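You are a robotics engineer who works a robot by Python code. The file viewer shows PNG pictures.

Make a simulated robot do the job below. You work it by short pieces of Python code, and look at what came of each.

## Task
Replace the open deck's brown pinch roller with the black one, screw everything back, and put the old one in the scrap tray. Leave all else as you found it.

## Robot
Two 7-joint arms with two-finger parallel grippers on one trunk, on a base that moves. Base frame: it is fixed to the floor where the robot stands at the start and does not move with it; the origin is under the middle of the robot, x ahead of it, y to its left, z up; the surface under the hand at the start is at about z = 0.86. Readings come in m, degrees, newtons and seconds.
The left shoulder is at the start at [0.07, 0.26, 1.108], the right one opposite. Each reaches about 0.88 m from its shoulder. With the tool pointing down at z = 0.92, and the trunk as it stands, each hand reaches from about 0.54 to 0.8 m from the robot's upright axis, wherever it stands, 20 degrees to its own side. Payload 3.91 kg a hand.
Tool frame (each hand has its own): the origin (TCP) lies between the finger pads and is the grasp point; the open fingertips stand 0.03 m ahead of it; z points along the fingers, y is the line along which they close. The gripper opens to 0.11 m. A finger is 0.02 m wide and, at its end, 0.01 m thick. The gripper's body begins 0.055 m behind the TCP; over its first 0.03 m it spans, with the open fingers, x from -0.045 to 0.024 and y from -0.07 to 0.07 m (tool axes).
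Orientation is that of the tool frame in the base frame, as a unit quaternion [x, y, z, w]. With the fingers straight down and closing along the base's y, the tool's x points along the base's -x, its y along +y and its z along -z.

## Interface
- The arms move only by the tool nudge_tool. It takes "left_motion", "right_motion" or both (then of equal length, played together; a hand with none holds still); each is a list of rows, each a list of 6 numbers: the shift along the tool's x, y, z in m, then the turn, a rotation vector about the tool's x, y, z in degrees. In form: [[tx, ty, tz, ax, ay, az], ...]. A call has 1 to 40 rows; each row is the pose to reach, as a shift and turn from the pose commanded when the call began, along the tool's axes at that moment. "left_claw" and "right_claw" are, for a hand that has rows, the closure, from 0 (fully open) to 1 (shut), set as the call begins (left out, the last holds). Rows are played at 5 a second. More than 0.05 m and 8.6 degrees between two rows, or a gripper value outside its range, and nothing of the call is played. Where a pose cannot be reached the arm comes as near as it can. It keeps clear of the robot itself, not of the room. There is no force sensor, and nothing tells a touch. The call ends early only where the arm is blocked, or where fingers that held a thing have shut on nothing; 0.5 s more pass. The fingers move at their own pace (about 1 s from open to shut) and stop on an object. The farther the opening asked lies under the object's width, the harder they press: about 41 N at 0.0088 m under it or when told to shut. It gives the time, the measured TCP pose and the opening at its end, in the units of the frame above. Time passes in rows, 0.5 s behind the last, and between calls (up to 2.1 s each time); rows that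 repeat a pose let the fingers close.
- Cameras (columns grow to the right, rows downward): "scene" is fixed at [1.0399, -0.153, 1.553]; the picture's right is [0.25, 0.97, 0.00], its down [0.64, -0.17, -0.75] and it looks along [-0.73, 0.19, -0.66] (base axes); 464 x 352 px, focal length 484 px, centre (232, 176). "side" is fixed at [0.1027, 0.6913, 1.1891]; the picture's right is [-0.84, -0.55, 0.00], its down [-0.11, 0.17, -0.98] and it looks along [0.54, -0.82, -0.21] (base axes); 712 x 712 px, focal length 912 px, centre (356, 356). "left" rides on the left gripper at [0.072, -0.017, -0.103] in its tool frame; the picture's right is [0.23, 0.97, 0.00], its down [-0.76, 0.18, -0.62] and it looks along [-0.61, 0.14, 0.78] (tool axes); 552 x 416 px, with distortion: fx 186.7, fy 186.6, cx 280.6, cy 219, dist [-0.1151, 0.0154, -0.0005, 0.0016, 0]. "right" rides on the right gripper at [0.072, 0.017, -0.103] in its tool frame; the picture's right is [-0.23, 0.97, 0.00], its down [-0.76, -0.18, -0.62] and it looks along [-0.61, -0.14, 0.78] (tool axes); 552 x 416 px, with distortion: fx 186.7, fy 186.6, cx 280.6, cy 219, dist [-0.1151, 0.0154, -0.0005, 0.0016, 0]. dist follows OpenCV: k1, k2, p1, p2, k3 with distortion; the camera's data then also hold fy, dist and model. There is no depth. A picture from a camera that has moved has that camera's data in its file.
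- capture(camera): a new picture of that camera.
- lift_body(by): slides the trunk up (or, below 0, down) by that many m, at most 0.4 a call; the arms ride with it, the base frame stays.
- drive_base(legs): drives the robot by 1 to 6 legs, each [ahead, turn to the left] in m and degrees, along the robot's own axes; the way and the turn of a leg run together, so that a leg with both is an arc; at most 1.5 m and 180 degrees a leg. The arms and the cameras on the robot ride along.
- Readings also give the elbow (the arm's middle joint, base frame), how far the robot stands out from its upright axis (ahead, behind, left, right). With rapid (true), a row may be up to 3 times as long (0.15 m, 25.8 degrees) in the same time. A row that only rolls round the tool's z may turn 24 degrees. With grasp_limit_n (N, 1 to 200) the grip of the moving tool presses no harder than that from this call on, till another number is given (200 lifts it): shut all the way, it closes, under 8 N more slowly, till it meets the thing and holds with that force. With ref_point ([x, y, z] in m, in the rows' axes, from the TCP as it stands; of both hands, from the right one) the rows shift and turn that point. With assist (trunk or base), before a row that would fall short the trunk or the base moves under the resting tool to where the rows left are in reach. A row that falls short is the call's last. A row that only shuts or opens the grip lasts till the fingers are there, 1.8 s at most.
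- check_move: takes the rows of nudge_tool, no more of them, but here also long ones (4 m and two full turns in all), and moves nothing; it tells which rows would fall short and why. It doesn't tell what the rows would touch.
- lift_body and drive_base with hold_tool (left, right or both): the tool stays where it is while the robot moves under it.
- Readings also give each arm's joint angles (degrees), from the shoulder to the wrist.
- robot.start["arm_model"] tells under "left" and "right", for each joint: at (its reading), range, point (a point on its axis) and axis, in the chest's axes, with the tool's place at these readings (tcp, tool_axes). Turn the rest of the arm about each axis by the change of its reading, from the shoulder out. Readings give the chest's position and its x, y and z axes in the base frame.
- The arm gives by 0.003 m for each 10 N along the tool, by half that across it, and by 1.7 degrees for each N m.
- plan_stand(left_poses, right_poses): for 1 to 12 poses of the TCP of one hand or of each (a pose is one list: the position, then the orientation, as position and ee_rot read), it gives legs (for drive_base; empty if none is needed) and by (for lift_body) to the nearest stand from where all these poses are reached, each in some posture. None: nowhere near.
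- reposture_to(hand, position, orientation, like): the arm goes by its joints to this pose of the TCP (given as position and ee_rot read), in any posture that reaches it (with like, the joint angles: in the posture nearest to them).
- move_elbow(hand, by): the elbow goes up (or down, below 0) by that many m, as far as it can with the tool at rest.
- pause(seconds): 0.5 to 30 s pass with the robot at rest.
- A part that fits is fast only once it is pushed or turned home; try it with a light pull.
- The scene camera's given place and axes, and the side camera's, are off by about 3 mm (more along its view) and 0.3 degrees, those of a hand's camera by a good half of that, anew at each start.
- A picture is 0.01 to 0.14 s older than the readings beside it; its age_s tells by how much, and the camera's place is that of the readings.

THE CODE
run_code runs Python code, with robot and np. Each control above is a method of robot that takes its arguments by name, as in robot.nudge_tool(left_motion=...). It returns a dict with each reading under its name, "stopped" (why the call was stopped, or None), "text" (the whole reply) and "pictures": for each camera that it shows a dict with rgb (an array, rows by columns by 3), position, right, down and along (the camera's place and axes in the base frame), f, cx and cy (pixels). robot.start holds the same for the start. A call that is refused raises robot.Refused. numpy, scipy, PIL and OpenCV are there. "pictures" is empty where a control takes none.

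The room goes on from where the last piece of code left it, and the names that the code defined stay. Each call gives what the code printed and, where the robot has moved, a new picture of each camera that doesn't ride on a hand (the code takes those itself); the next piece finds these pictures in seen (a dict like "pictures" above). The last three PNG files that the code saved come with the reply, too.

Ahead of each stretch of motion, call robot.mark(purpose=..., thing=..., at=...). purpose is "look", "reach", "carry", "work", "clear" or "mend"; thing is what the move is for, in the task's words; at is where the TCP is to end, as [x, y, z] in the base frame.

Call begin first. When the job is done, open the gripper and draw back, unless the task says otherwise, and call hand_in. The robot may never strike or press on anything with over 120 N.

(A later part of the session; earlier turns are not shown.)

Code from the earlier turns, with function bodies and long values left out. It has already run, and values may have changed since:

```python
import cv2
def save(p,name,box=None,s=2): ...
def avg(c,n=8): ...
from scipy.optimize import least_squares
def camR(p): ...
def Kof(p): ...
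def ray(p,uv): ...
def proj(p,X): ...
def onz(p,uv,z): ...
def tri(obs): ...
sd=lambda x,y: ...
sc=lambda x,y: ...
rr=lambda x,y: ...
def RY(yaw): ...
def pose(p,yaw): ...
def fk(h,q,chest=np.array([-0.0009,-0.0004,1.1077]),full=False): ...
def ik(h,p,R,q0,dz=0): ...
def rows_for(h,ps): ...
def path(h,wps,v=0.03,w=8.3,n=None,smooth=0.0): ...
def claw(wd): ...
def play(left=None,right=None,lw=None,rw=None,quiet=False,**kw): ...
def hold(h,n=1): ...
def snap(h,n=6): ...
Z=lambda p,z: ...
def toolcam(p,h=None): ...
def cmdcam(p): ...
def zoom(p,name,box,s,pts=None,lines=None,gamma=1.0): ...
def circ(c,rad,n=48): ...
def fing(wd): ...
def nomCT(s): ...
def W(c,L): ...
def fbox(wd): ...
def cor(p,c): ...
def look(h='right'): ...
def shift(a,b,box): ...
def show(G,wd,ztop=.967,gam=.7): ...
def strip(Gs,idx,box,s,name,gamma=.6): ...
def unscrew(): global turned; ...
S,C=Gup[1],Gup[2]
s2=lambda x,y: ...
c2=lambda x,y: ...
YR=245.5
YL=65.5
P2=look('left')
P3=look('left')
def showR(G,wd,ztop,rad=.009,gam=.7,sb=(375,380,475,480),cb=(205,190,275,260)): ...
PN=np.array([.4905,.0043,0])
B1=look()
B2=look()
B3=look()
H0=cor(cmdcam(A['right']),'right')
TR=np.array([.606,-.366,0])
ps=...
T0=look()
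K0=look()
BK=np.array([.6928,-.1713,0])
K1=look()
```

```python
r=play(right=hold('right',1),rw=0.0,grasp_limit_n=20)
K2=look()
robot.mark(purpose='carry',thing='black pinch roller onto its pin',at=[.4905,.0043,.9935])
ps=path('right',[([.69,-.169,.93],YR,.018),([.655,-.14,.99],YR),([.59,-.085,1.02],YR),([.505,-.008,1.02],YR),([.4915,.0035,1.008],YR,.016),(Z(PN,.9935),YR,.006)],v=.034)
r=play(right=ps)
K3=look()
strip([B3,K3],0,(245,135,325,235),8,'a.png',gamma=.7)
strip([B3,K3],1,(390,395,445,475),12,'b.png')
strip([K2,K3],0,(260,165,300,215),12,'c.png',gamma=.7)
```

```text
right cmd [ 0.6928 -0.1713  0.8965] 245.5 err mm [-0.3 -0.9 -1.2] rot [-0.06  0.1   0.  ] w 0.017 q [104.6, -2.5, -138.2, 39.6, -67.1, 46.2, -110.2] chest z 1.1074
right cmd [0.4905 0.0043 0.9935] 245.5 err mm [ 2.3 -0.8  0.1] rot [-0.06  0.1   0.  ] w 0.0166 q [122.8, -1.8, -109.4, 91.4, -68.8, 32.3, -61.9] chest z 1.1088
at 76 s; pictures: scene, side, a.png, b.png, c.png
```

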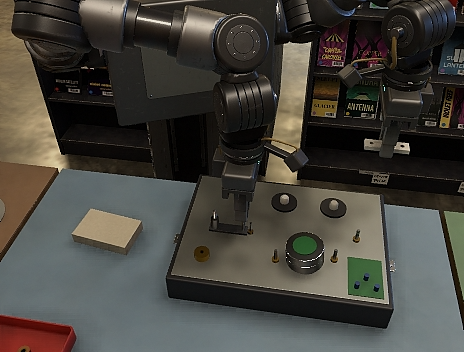

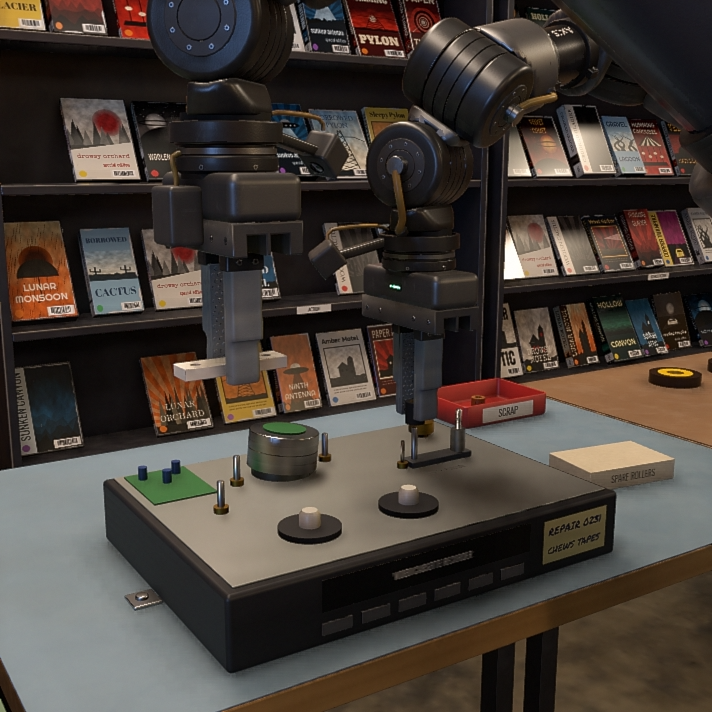

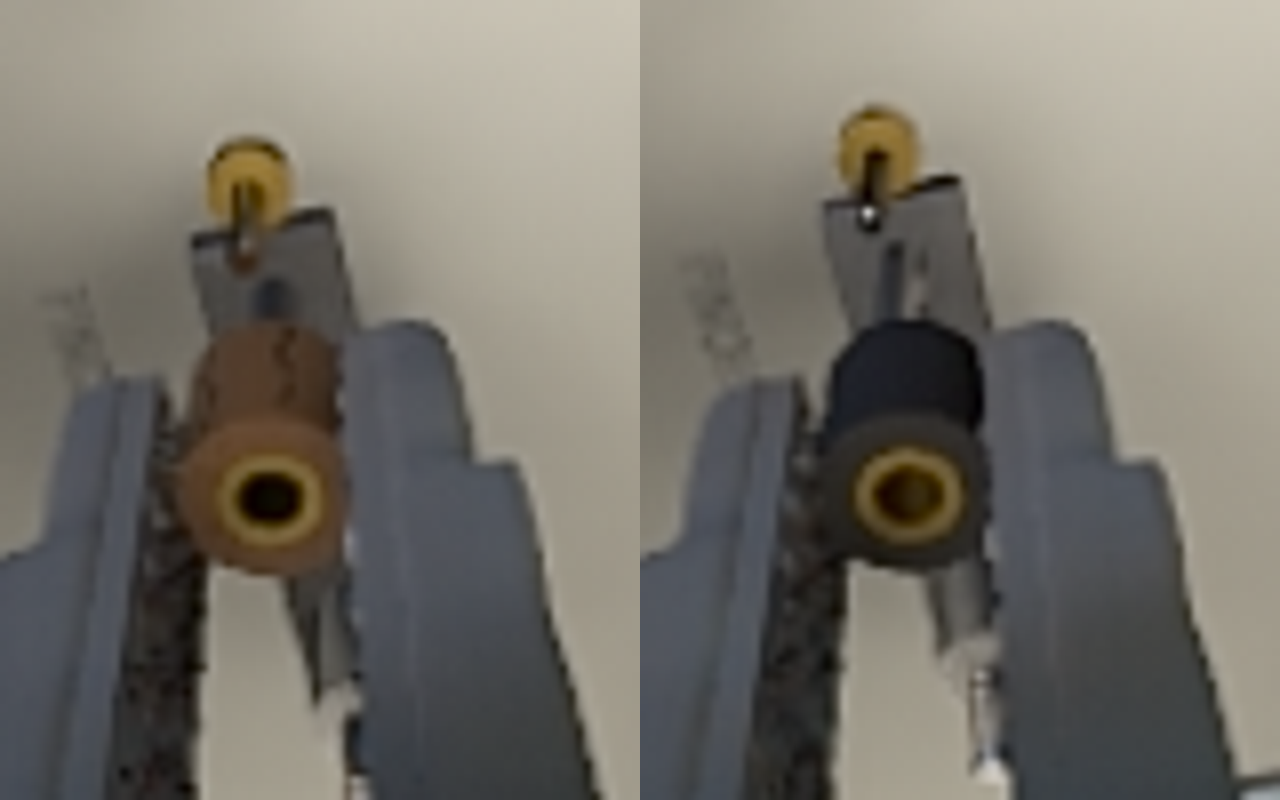

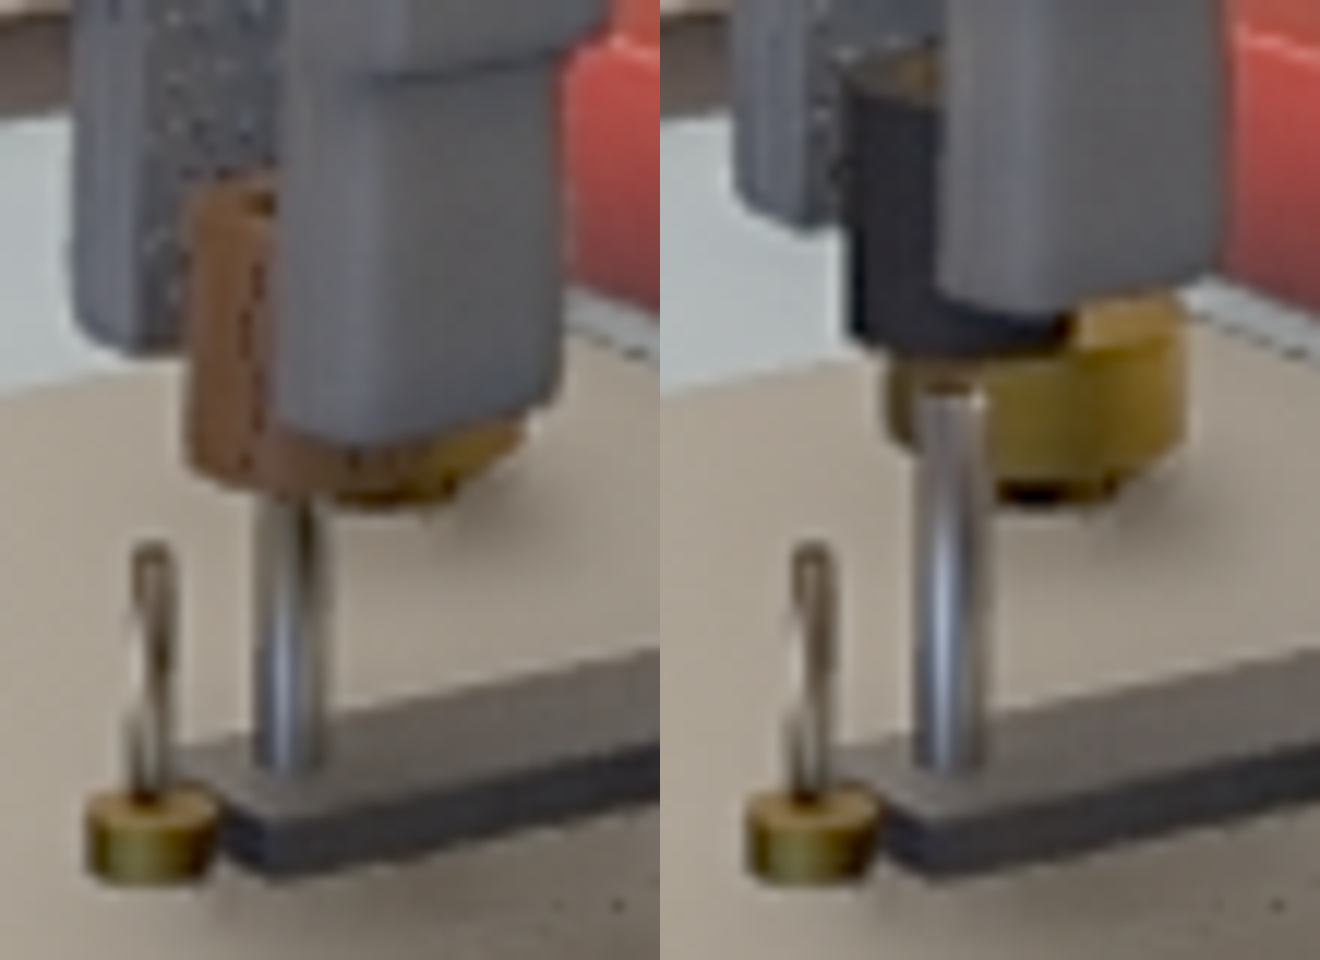

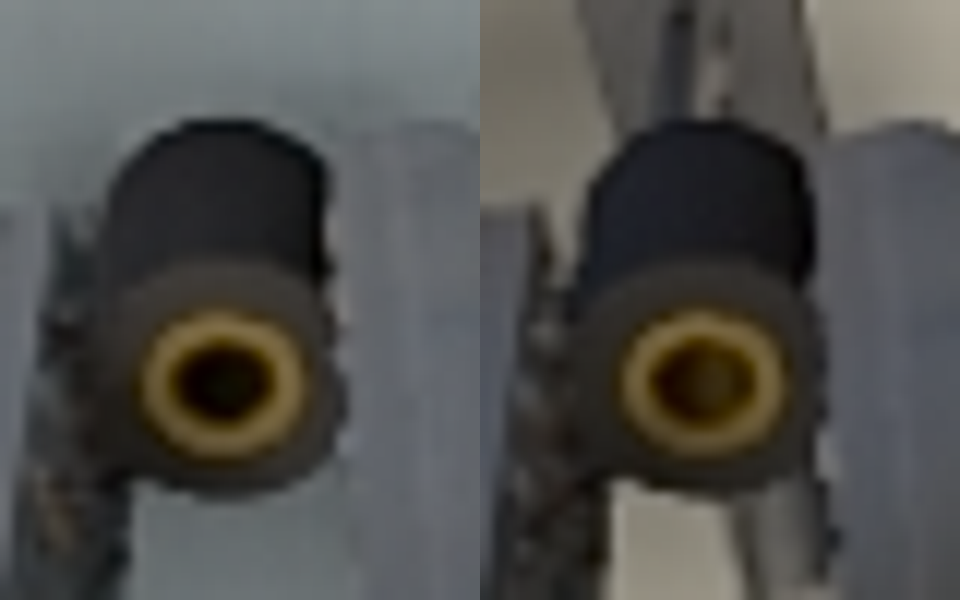

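```python
def track(a,b,box,guess=(0,0),affine=False,srch=5):
    x0,y0,x1,y1=[int(v) for v in box]
    ga=(np.clip(a['rgb'].mean(2),0,255)**.7).astype(np.float32);gb=(np.clip(b['rgb'].mean(2),0,255)**.7).astype(np.float32)
    T=ga[y0:y1,x0:x1].copy();gx,gy=int(round(guess[0])),int(round(guess[1]))
    Wn=gb[y0+gy-srch:y1+gy+srch,x0+gx-srch:x1+gx+srch];mt=cv2.matchTemplate(Wn,T,cv2.TM_CCOEFF_NORMED);_,_,_,l=cv2.minMaxLoc(mt)
    m=np.array([[1,0,x0+gx-srch+l[0]],[0,1,y0+gy-srch+l[1]]],np.float32)
    cc,m=cv2.findTransformECC(T,gb,m,cv2.MOTION_AFFINE if affine else cv2.MOTION_TRANSLATION,(3,200,1e-6),None,1)
    c=np.array([(x1-x0-1)/2,(y1-y0-1)/2,1]);return m@c-c[:2]-[x0,y0],cc
def disp(Gr,Gc,fixed,handf,verbose=True):
    d0=Gc[0]['cmd'][0]-Gr[0]['cmd'][0];h=Gr[0]['hand'];Hc=cor(cmdcam(Gr[0]),h);obs=[]
    for idx,box,z,wt in fixed:
        o,dd=ray(Gr[idx],((box[0]+box[2])/2,(box[1]+box[3])/2));X0=Gr[0]['cmd'][0]+[0,0,z];X=o+dd*(np.dot(X0-o,dd)-.015)
        f=(lambda d,X=X,p=Gr[idx]:(proj(p,X+d)-proj(p,X))[0])
        s,cc=track(Gr[idx],Gc[idx],box,f(d0));obs.append((f,s,cc,wt))
    for box,z,wt in handf:
        X=onz(Hc,((box[0]+box[2])/2,(box[1]+box[3])/2),z)
        f=(lambda d,X=X:(proj(Hc,X-d)-proj(Hc,X))[0])
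        s,cc=track(Gr[0],Gc[0],box,f(d0),True);obs.append((f,s,cc,wt))
    so=least_squares(lambda d:np.concatenate([(f(d/1000)-s)*w for f,s,cc,w in obs]),d0*1000)
    if verbose:
        for f,s,cc,w in obs: print(' shift',s.round(2),'cc',round(cc,3),'res',(f(so.x/1000)-s).round(2))
    print('displacement mm',so.x.round(2),'commanded',(d0*1000).round(2));return so.x/1000
FR=[(1,(396,348,440,412),0.02,1),(2,(226,168,255,208),.04,.6)]
HR=[((265,149,292,170),.921,1)]
d=disp(B3,K3,FR,HR)
d2=disp(B3,B2,FR,[((265,149,289,164),.921,1)])
s,cc=track(B3[0],K3[0],(270,189,288,205));print(s,cc)
Ht=cor(toolcam(B3[0]),'right');print(onz(Ht,np.array([278.8,197.3])+s,.018)-onz(Ht,(278.8,197.3),.018))
print(track(B3[1],K3[1],(404,408,413,424),(0,-10)))
```

```text
shift [  0.18 -11.1 ] cc 0.919 res [-0.05 -0.04]
 shift [-0.43 -4.32] cc 0.938 res [-0.24  0.32]
 shift [-1.57 -4.16] cc 0.965 res [ 0.1  -0.02]
displacement mm [ 0.79 -1.35  9.58] commanded [0.  0.  9.5]
 shift [-0.63 26.3 ] cc 0.784 res [0.04 0.08]
 shift [ 0.23 11.73] cc 0.894 res [-0.18 -0.94]
 shift [-0.15 10.35] cc 0.937 res [-0.13  0.11]
displacement mm [  0.08   0.2  -23.72] commanded [  0.   0. -24.]
[-0.2491 -0.4075] 0.7443875723100258
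[ 0.0004 -0.0001  0.    ]
(array([  2.7044, -17.4206]), 0.23594322312379373)
at 76 s; pictures: none, as the robot has not moved
```

```python
PN=np.array([.4905-.00085,.0043+.0010,0])
r=play(right=[(Z(PN,.991),YR)])
K4=look();d=disp(B3,K4,FR,HR)
strip([B3,K4],0,(255,140,305,215),12,'a.png',gamma=.7)
strip([B3,K4],1,(390,395,445,475),12,'b.png')
```

```text
right cmd [0.4896 0.0053 0.991 ] 245.5 err mm [-0.  -0.2  0.2] rot [-0.06  0.1   0.  ] w 0.0166 q [122.5, -2.0, -109.2, 91.6, -68.7, 32.0, -61.5] chest z 1.1088
 shift [ 0.54 -7.88] cc 0.906 res [-0.01 -0.03]
 shift [ 0.46 -3.99] cc 0.94 res [-0.15  0.18]
 shift [ 1.09 -2.73] cc 0.969 res [0.05 0.02]
displacement mm [-0.79  0.67  7.3 ] commanded [-0.85  1.    7.  ]
at 77 s; pictures: scene, side, a.png, b.png
```

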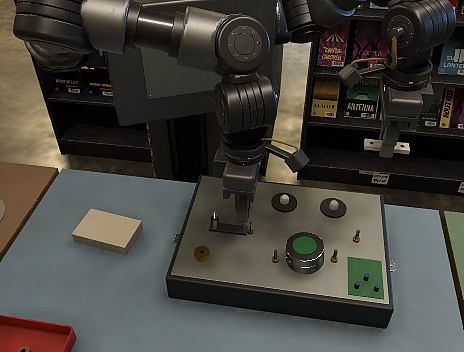

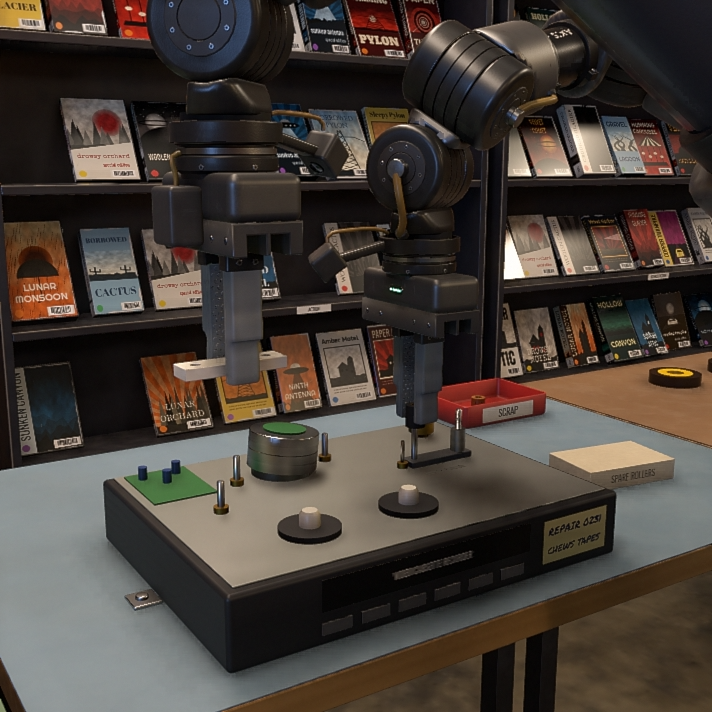

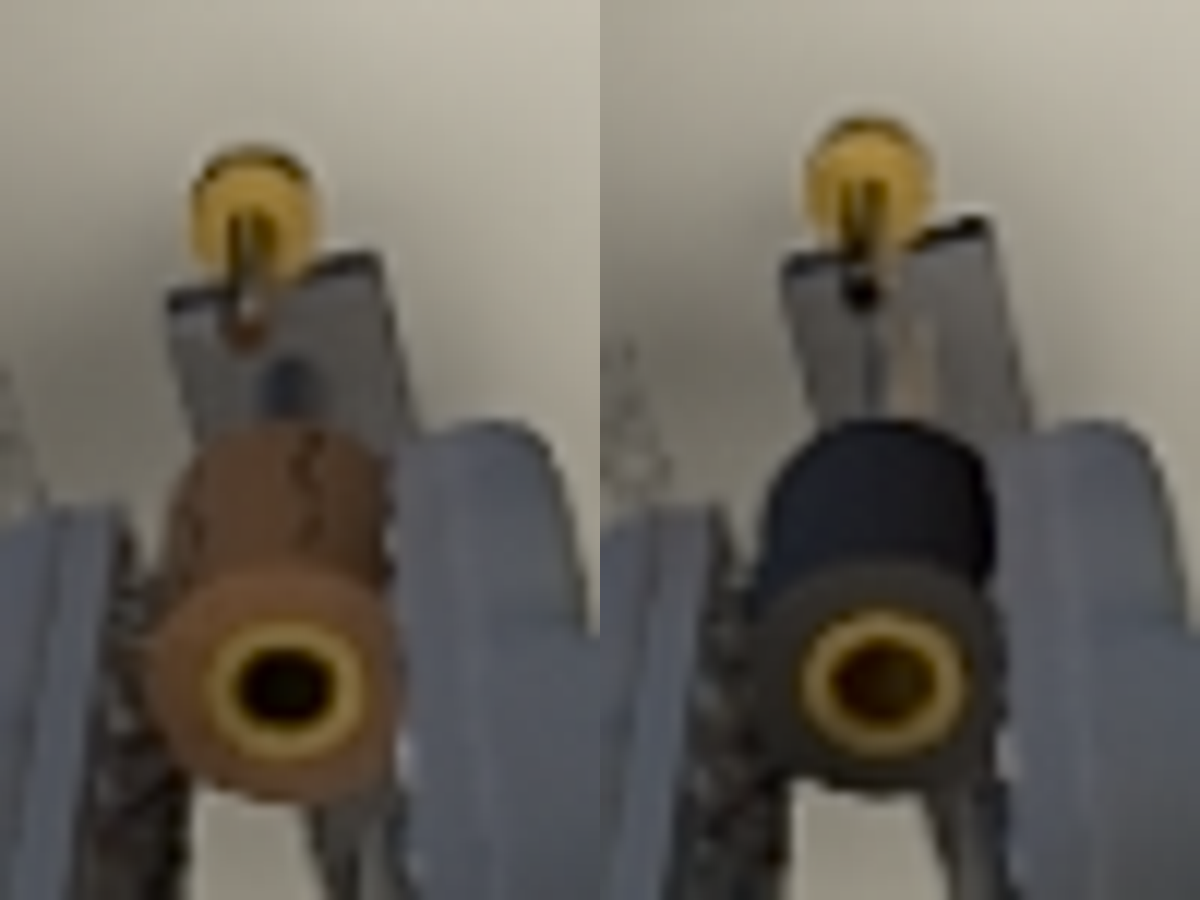

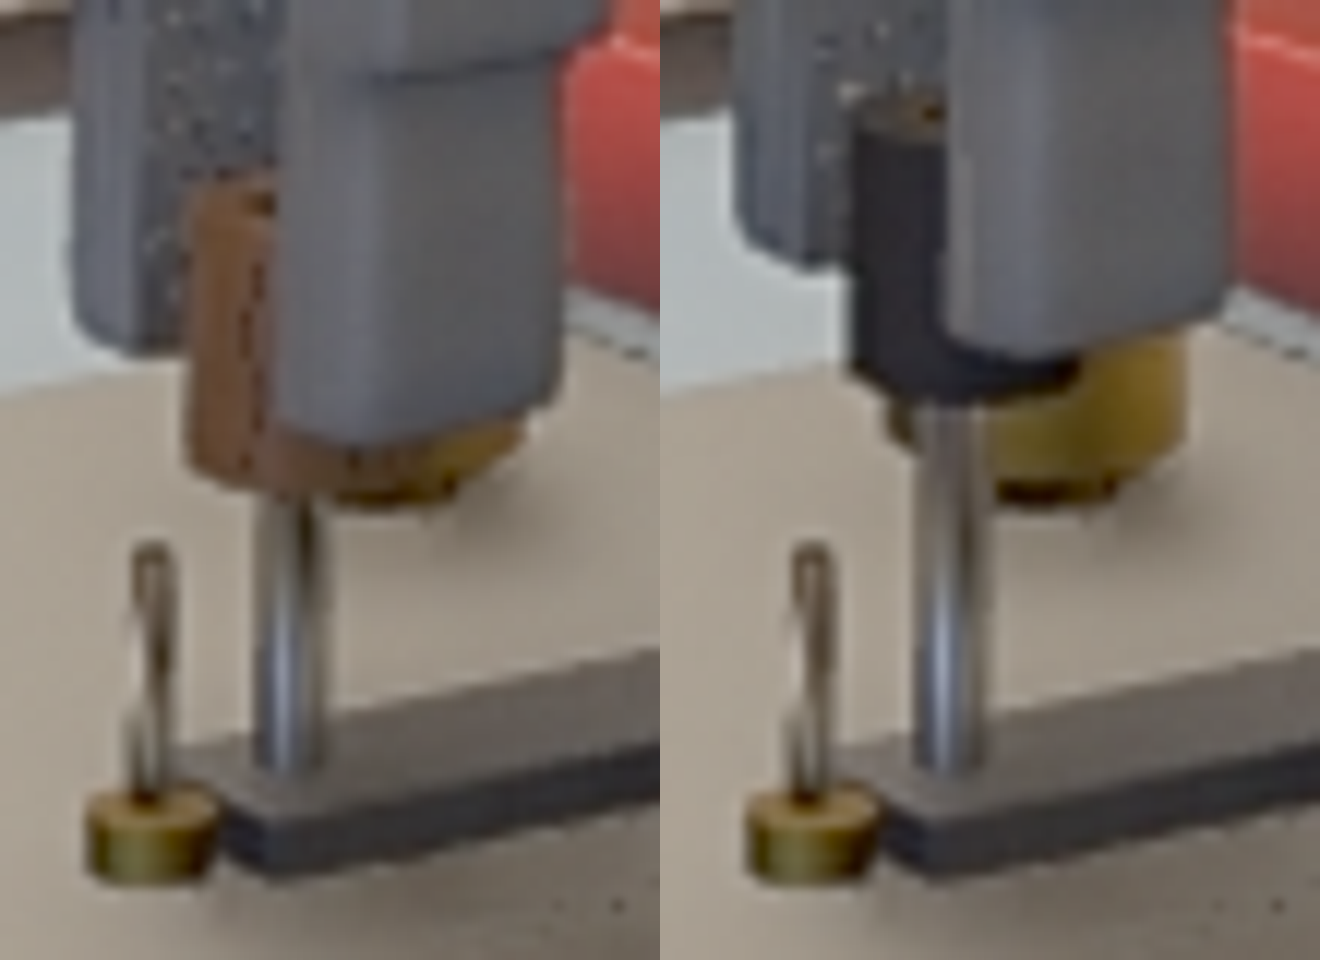

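```python
PN=np.array([.4903,.0044,0])
robot.mark(purpose='carry',thing='black pinch roller onto its pin',at=[.4903,.0044,.960])
r=play(right=[(Z(PN,.9905),YR),(Z(PN,.9885),YR),(Z(PN,.9862),YR)])
K5=look();d=disp(B3,K5,FR,HR)
print(track(K4[0],K5[0],(270,189,288,205)))
strip([K4,K5],0,(255,140,305,215),12,'a.png',gamma=.7)
strip([B3,K5],1,(390,395,445,475),12,'b.png')
```

```text
right cmd [0.4903 0.0044 0.9862] 245.5 err mm [1.  0.  0.6] rot [-0.06  0.1   0.  ] w 0.0166 q [122.0, -1.9, -109.5, 91.6, -68.5, 31.5, -61.6] chest z 1.1088
 shift [-0.26 -3.73] cc 0.926 res [-0.03  0.01]
 shift [ 0.08 -1.09] cc 0.973 res [-0.19 -0.12]
 shift [-0.68 -1.19] cc 0.974 res [0.01 0.02]
displacement mm [ 0.54 -0.35  3.18] commanded [-0.2  0.1  2.2]
(array([ 0.0056, -0.0117]), 0.9857980097855297)
at 78 s; pictures: scene, side, a.png, b.png
```

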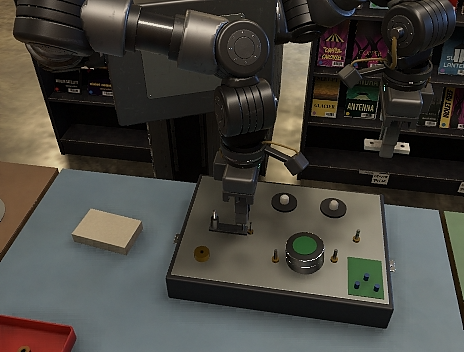

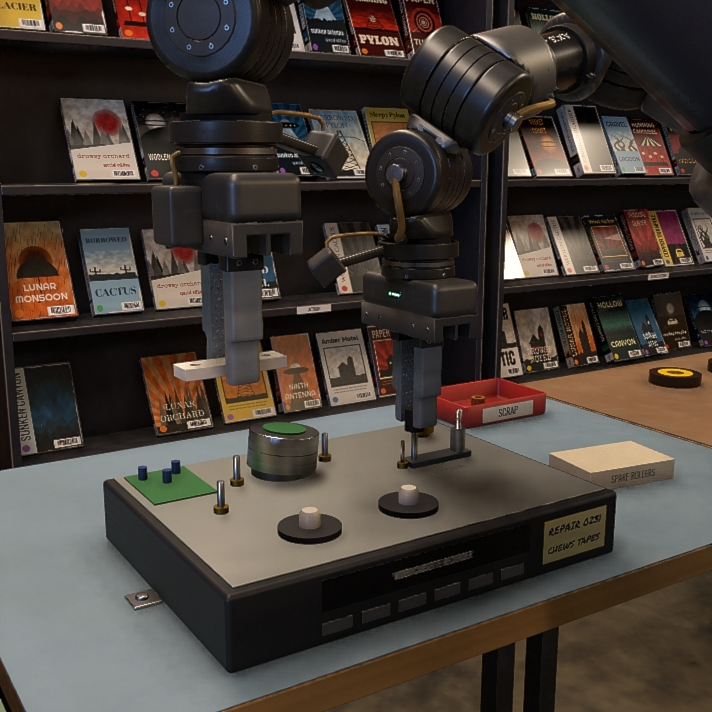

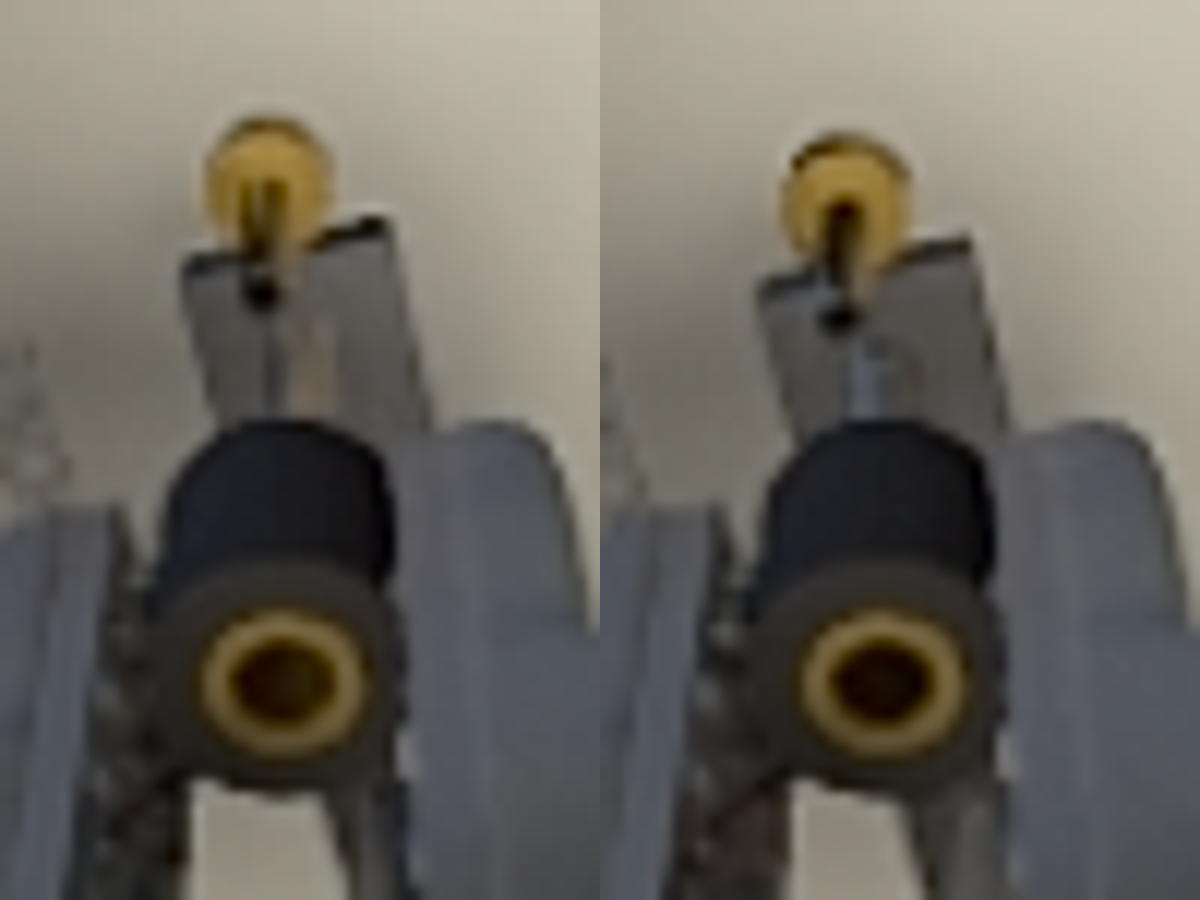

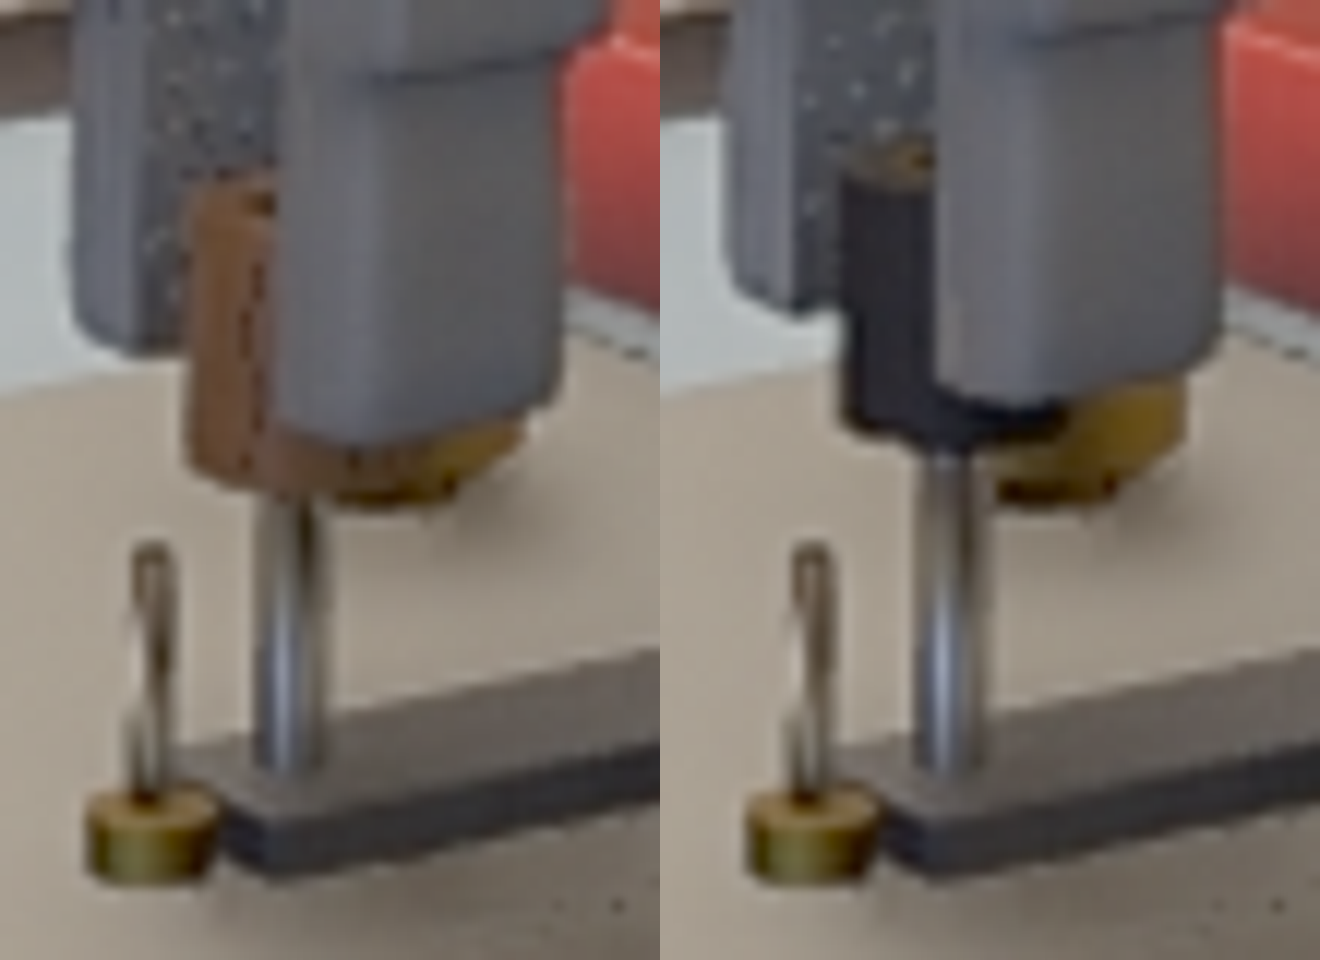

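```python
PN=np.array([.4901,.0045,0])
r=play(right=[(Z(PN,.984),YR),(Z(PN,.9815),YR)])
K6=look();d=disp(B3,K6,FR,HR)
s,cc=track(K4[0],K6[0],(270,189,288,205));print(s,cc)
if d[2]<-0.0005 and np.linalg.norm(s)<.4:
    r=play(right=path('right',[(Z(PN,.963),YR,.0045),(Z(PN,.9585),YR,.0025)]))
    K6=look();d=disp(B2,K6,[(1,(396,374,440,428),0.02,1),(2,(226,180,255,215),.04,.6)],[((265,159,292,173),.921,1)])
strip([B2,K6],0,(255,145,305,220),12,'a.png',gamma=.7)
strip([B2,K6],1,(390,395,445,475),12,'b.png')
```

```text
right cmd [0.4901 0.0045 0.9815] 245.5 err mm [ 1.3 -0.2  1.7] rot [-0.06  0.1   0.  ] w 0.0166 q [121.6, -1.9, -109.6, 91.9, -68.3, 30.9, -61.3] chest z 1.1087
 shift [0.34 1.23] cc 0.925 res [-0.16  0.03]
 shift [-0.17  0.62] cc 0.928 res [-0.17  0.09]
 shift [-0.61  0.22] cc 0.973 res [ 0.08 -0.13]
displacement mm [ 0.13 -0.6  -1.27] commanded [-0.4  0.2 -2.5]
[ 0.0162 -0.0156] 0.9670738890560608
right cmd [0.4901 0.0045 0.9585] 245.5 err mm [1.1 0.7 1.4] rot [-0.16  0.03  0.  ] w 0.0166 q [119.2, -2.1, -110.2, 92.9, -67.3, 28.1, -60.2] chest z 1.1088
 shift [0.54 0.34] cc 0.922 res [-0.02 -0.02]
 shift [-0.13 -0.06] cc 0.973 res [-0.15  0.12]
 shift [-0.02 -0.44] cc 0.982 res [0.03 0.01]
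displacement mm [-0.31 -0.38 -0.33] commanded [-0.4  0.2 -1.5]
at 80 s; pictures: scene, side, a.png, b.png
```

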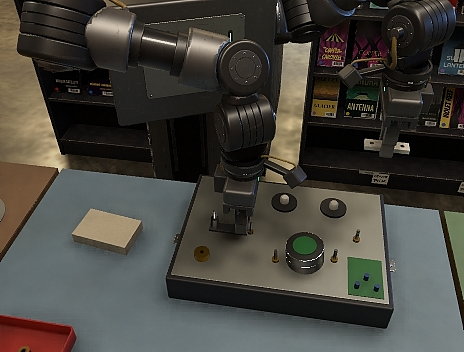

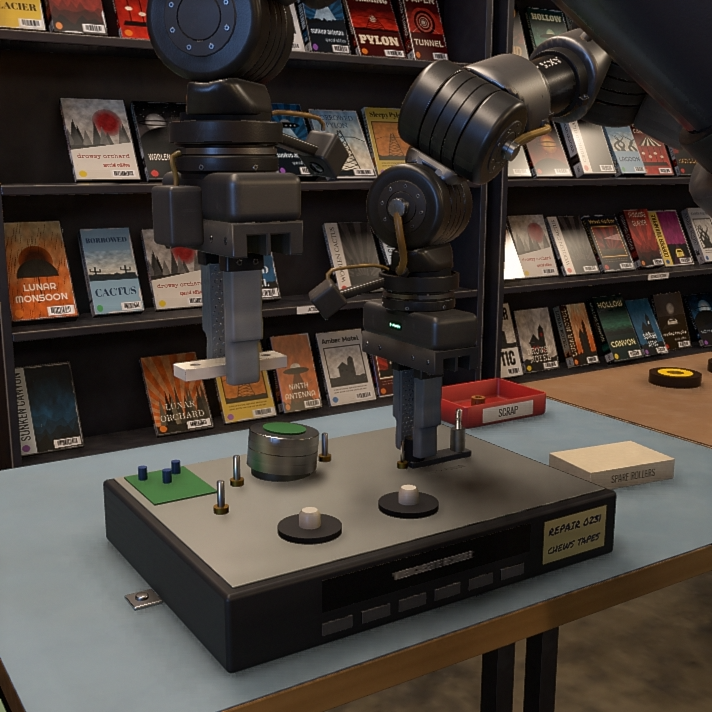

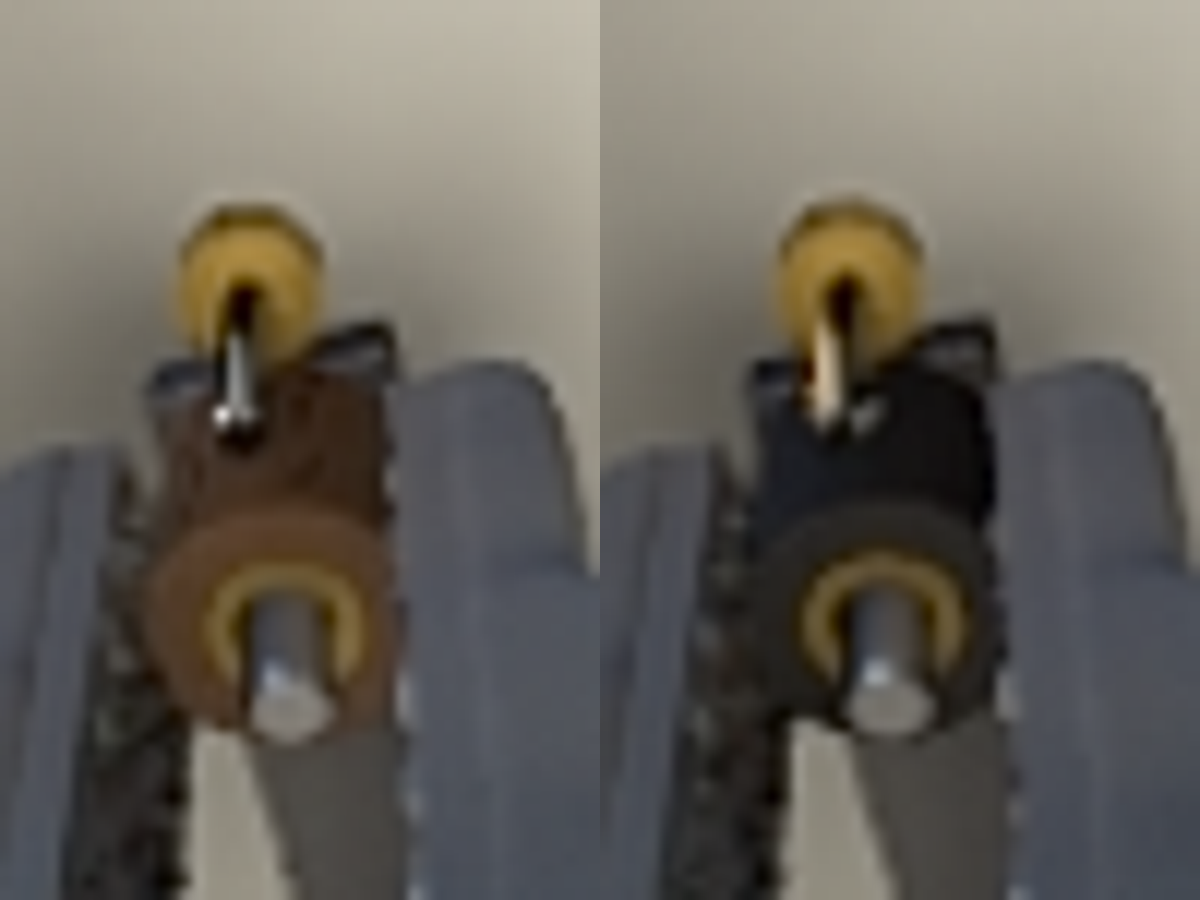

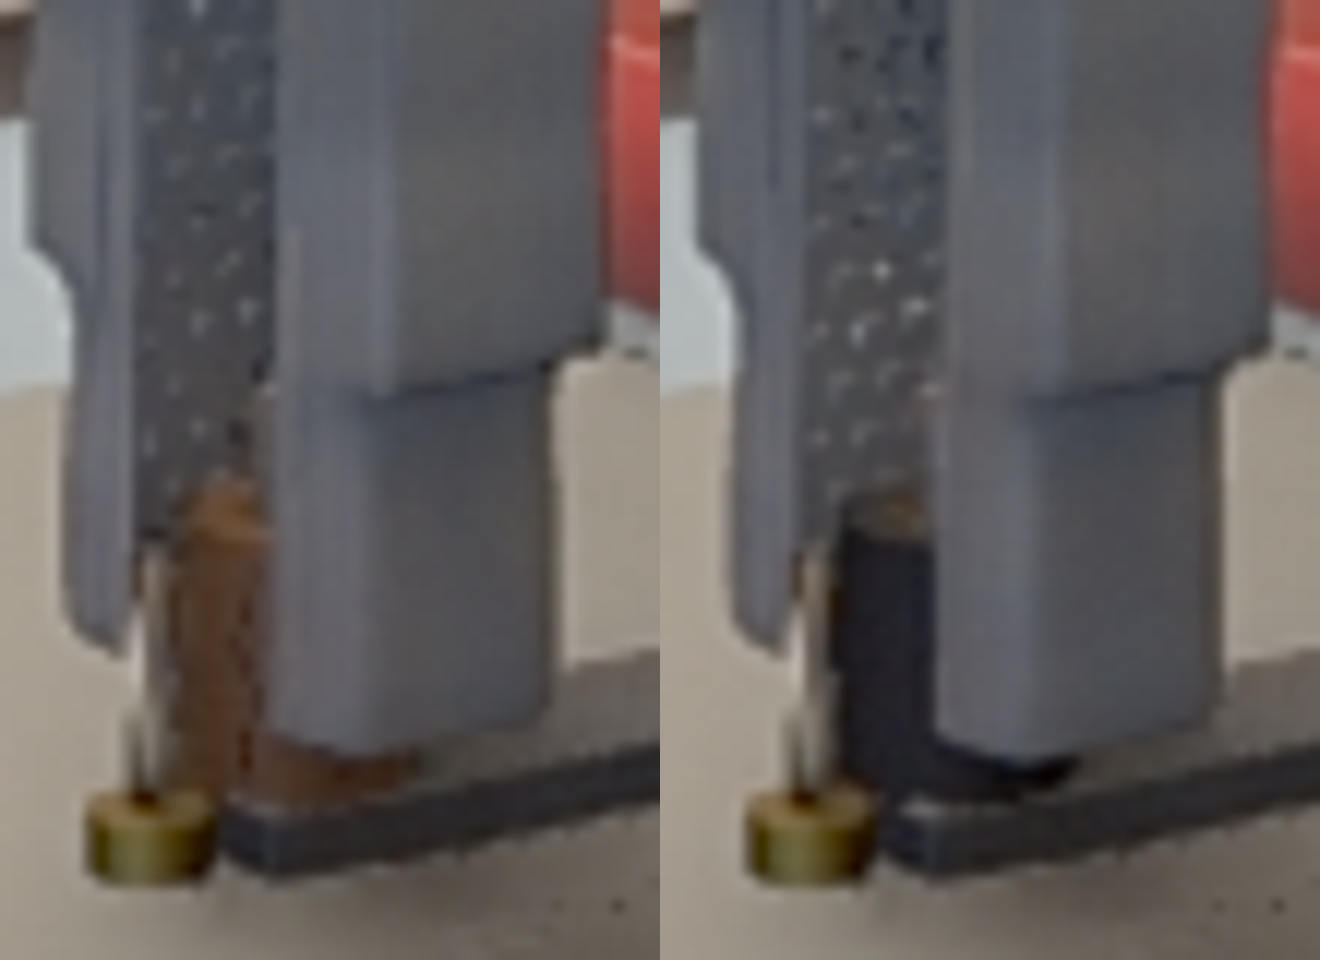

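```python
robot.mark(purpose='clear',thing='black pinch roller',at=[.57,-.22,1.02])
r=play(right=hold('right')+path('right',[(Z(PN,.99),YR,.012),([.497,-.002,1.015],YR,.022),([.54,-.08,1.025],YR+12),([.57,-.22,1.02],275)],v=.035),rw=0.030)
robot.mark(purpose='carry',thing='plate back over the pinch roller',at=[.481,-.0187,.9915])
PL=np.array([.481,-.0187,0])
r=play(left=path('left',[([.482,.02,1.035],YL),([.481,-.015,1.012],YL,.022),(Z(PL,.9915),YL,.007)],v=.035))
P4=look('left')
FL=[(1,(420,362,464,420),0.02,1),(2,(213,176,243,206),.04,.6)]
HL=[((274,133,304,146),.921,1)]
disp(P2,P3,FL,HL);d=disp(P2,P4,FL,HL)
print(track(P3[0],P4[0],(275,150,300,178)),track(P3[0],P4[0],(266,212,283,233)))
strip([P2,P3,P4],0,(255,125,315,240),7,'a.png',gamma=1)
strip([P2,P4],1,(390,380,485,475),7,'b.png')
strip([P2,P4],2,(195,170,260,245),10,'c.png')
```

```text
right cmd [ 0.57 -0.22  1.02] 275.0 err mm [1.2 0.6 0. ] rot [ 0.01 -0.16  0.03] w 0.0296 q [130.1, 18.4, -130.2, 89.1, -65.3, 38.0, -119.5] chest z 1.1082
left cmd [ 0.481  -0.0187  0.9915] 65.5 err mm [ 0.7  1.6 -0.7] rot [0.03 0.16 0.16] w 0.0191 q [124.6, -3.8, -111.1, 92.4, -64.8, 33.6, -107.2] chest z 1.1067
 shift [  0.92 -24.36] cc 0.884 res [ 0.06 -0.11]
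 shift [ -0.25 -11.27] cc 0.954 res [-0.21  0.93]
 shift [-1.12 -6.1 ] cc 0.988 res [-0.09 -0.11]
displacement mm [-0.25 -0.42 22.19] commanded [ 0.  0. 22.]
 shift [ -0.06 -24.38] cc 0.907 res [ 0.18 -0.05]
 shift [  0.05 -10.59] cc 0.929 res [-0.4   0.69]
 shift [-0.28 -6.12] cc 0.989 res [ 0.04 -0.21]
displacement mm [ 0.62 -0.46 22.04] commanded [ 0.1 -1.5 21.5]
(array([ 0.3486, -0.263 ]), 0.9684674551993634) (array([-0.0475,  0.0173]), 0.9990247702426311)
at 86 s; pictures: scene, side, a.png, b.png, c.png
```

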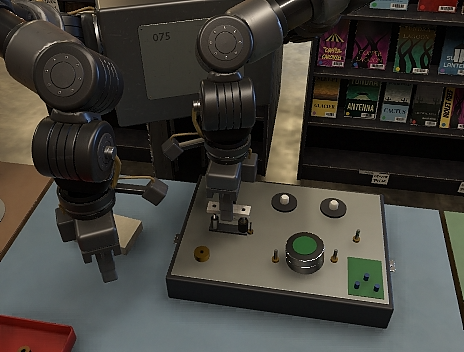

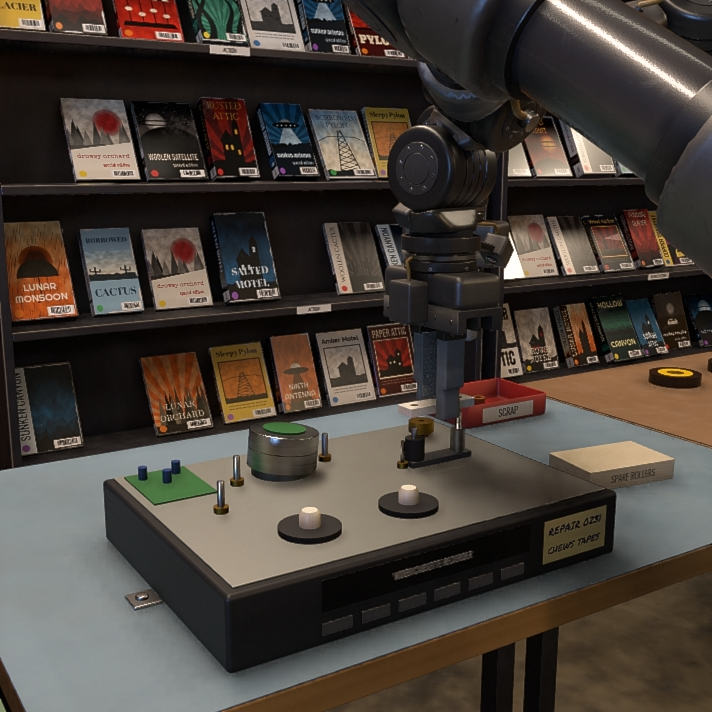

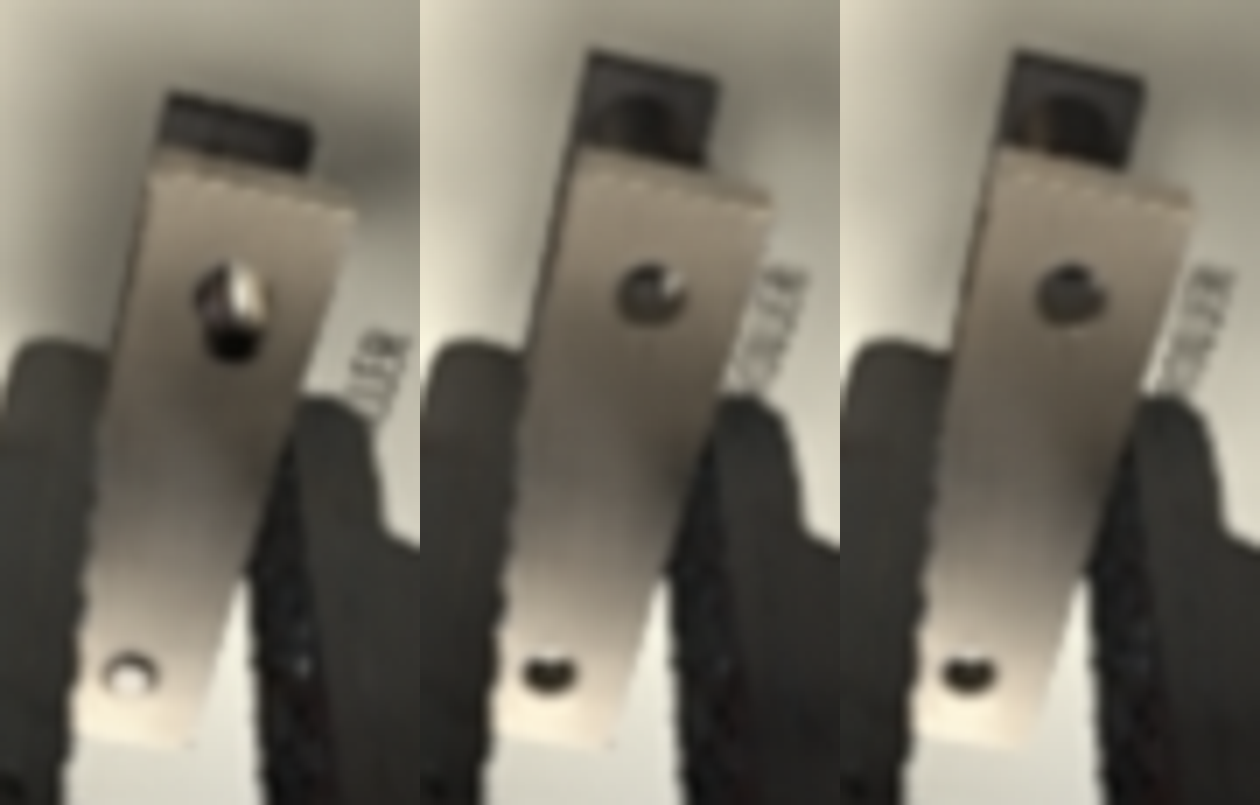

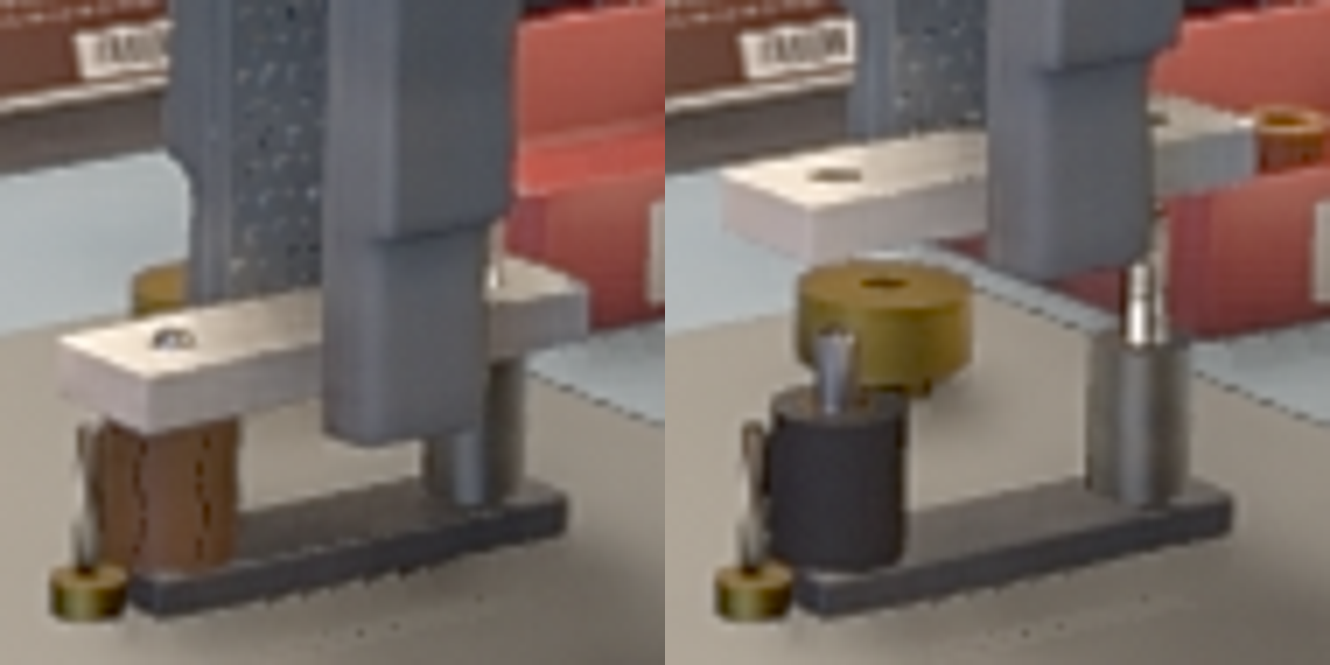

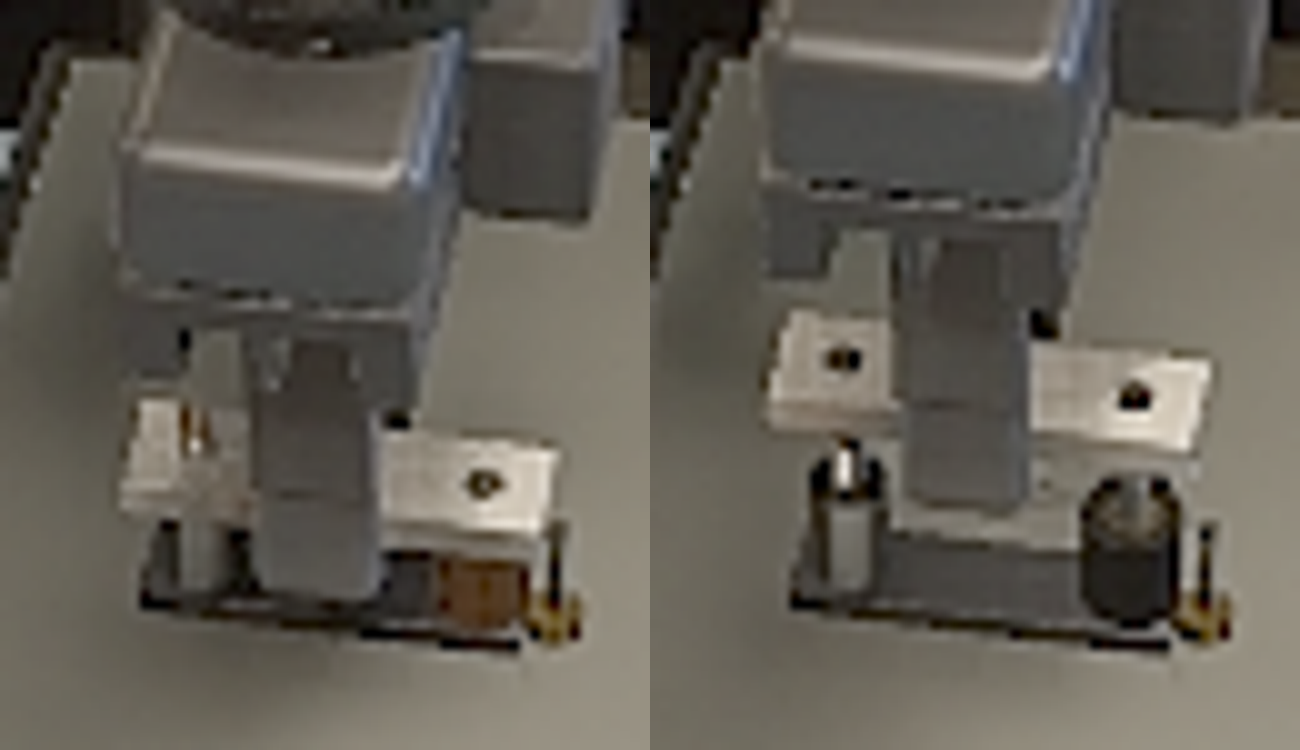

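```python
PL=np.array([.4806,-.0180,0])
robot.mark(purpose='carry',thing='plate back over the pinch roller',at=[.4806,-.018,.969])
r=play(left=[(Z(PL,z),YL) for z in (.9895,.9875,.9855,.9835)])
P5=look('left');d=disp(P2,P5,FL,HL)
print(track(P4[0],P5[0],(272,147,308,158)),track(P4[0],P5[0],(266,212,283,233)))
strip([P2,P4,P5],0,(255,125,315,240),7,'a.png',gamma=1)
strip([P4,P5],1,(390,380,485,475),7,'b.png')
```

```text
left cmd [ 0.4806 -0.018   0.9835] 65.5 err mm [ 0.1 -1.2 -0.4] rot [-0.06  0.1   0.  ] w 0.0191 q [123.7, -3.8, -111.2, 92.9, -64.4, 32.5, -106.7] chest z 1.1067
 shift [  0.76 -15.33] cc 0.914 res [ 0.11 -0.04]
 shift [-0.53 -6.78] cc 0.931 res [-0.09  0.46]
 shift [-0.65 -3.29] cc 0.992 res [ 0.02 -0.1 ]
displacement mm [-0.12 -0.83 13.85] commanded [-0.3 -0.8 13.5]
(array([-0.1658, -0.1498]), 0.9268896361002478) (array([ 0.0091, -0.0019]), 0.9988971111673258)
at 87 s; pictures: scene, side, a.png, b.png
```

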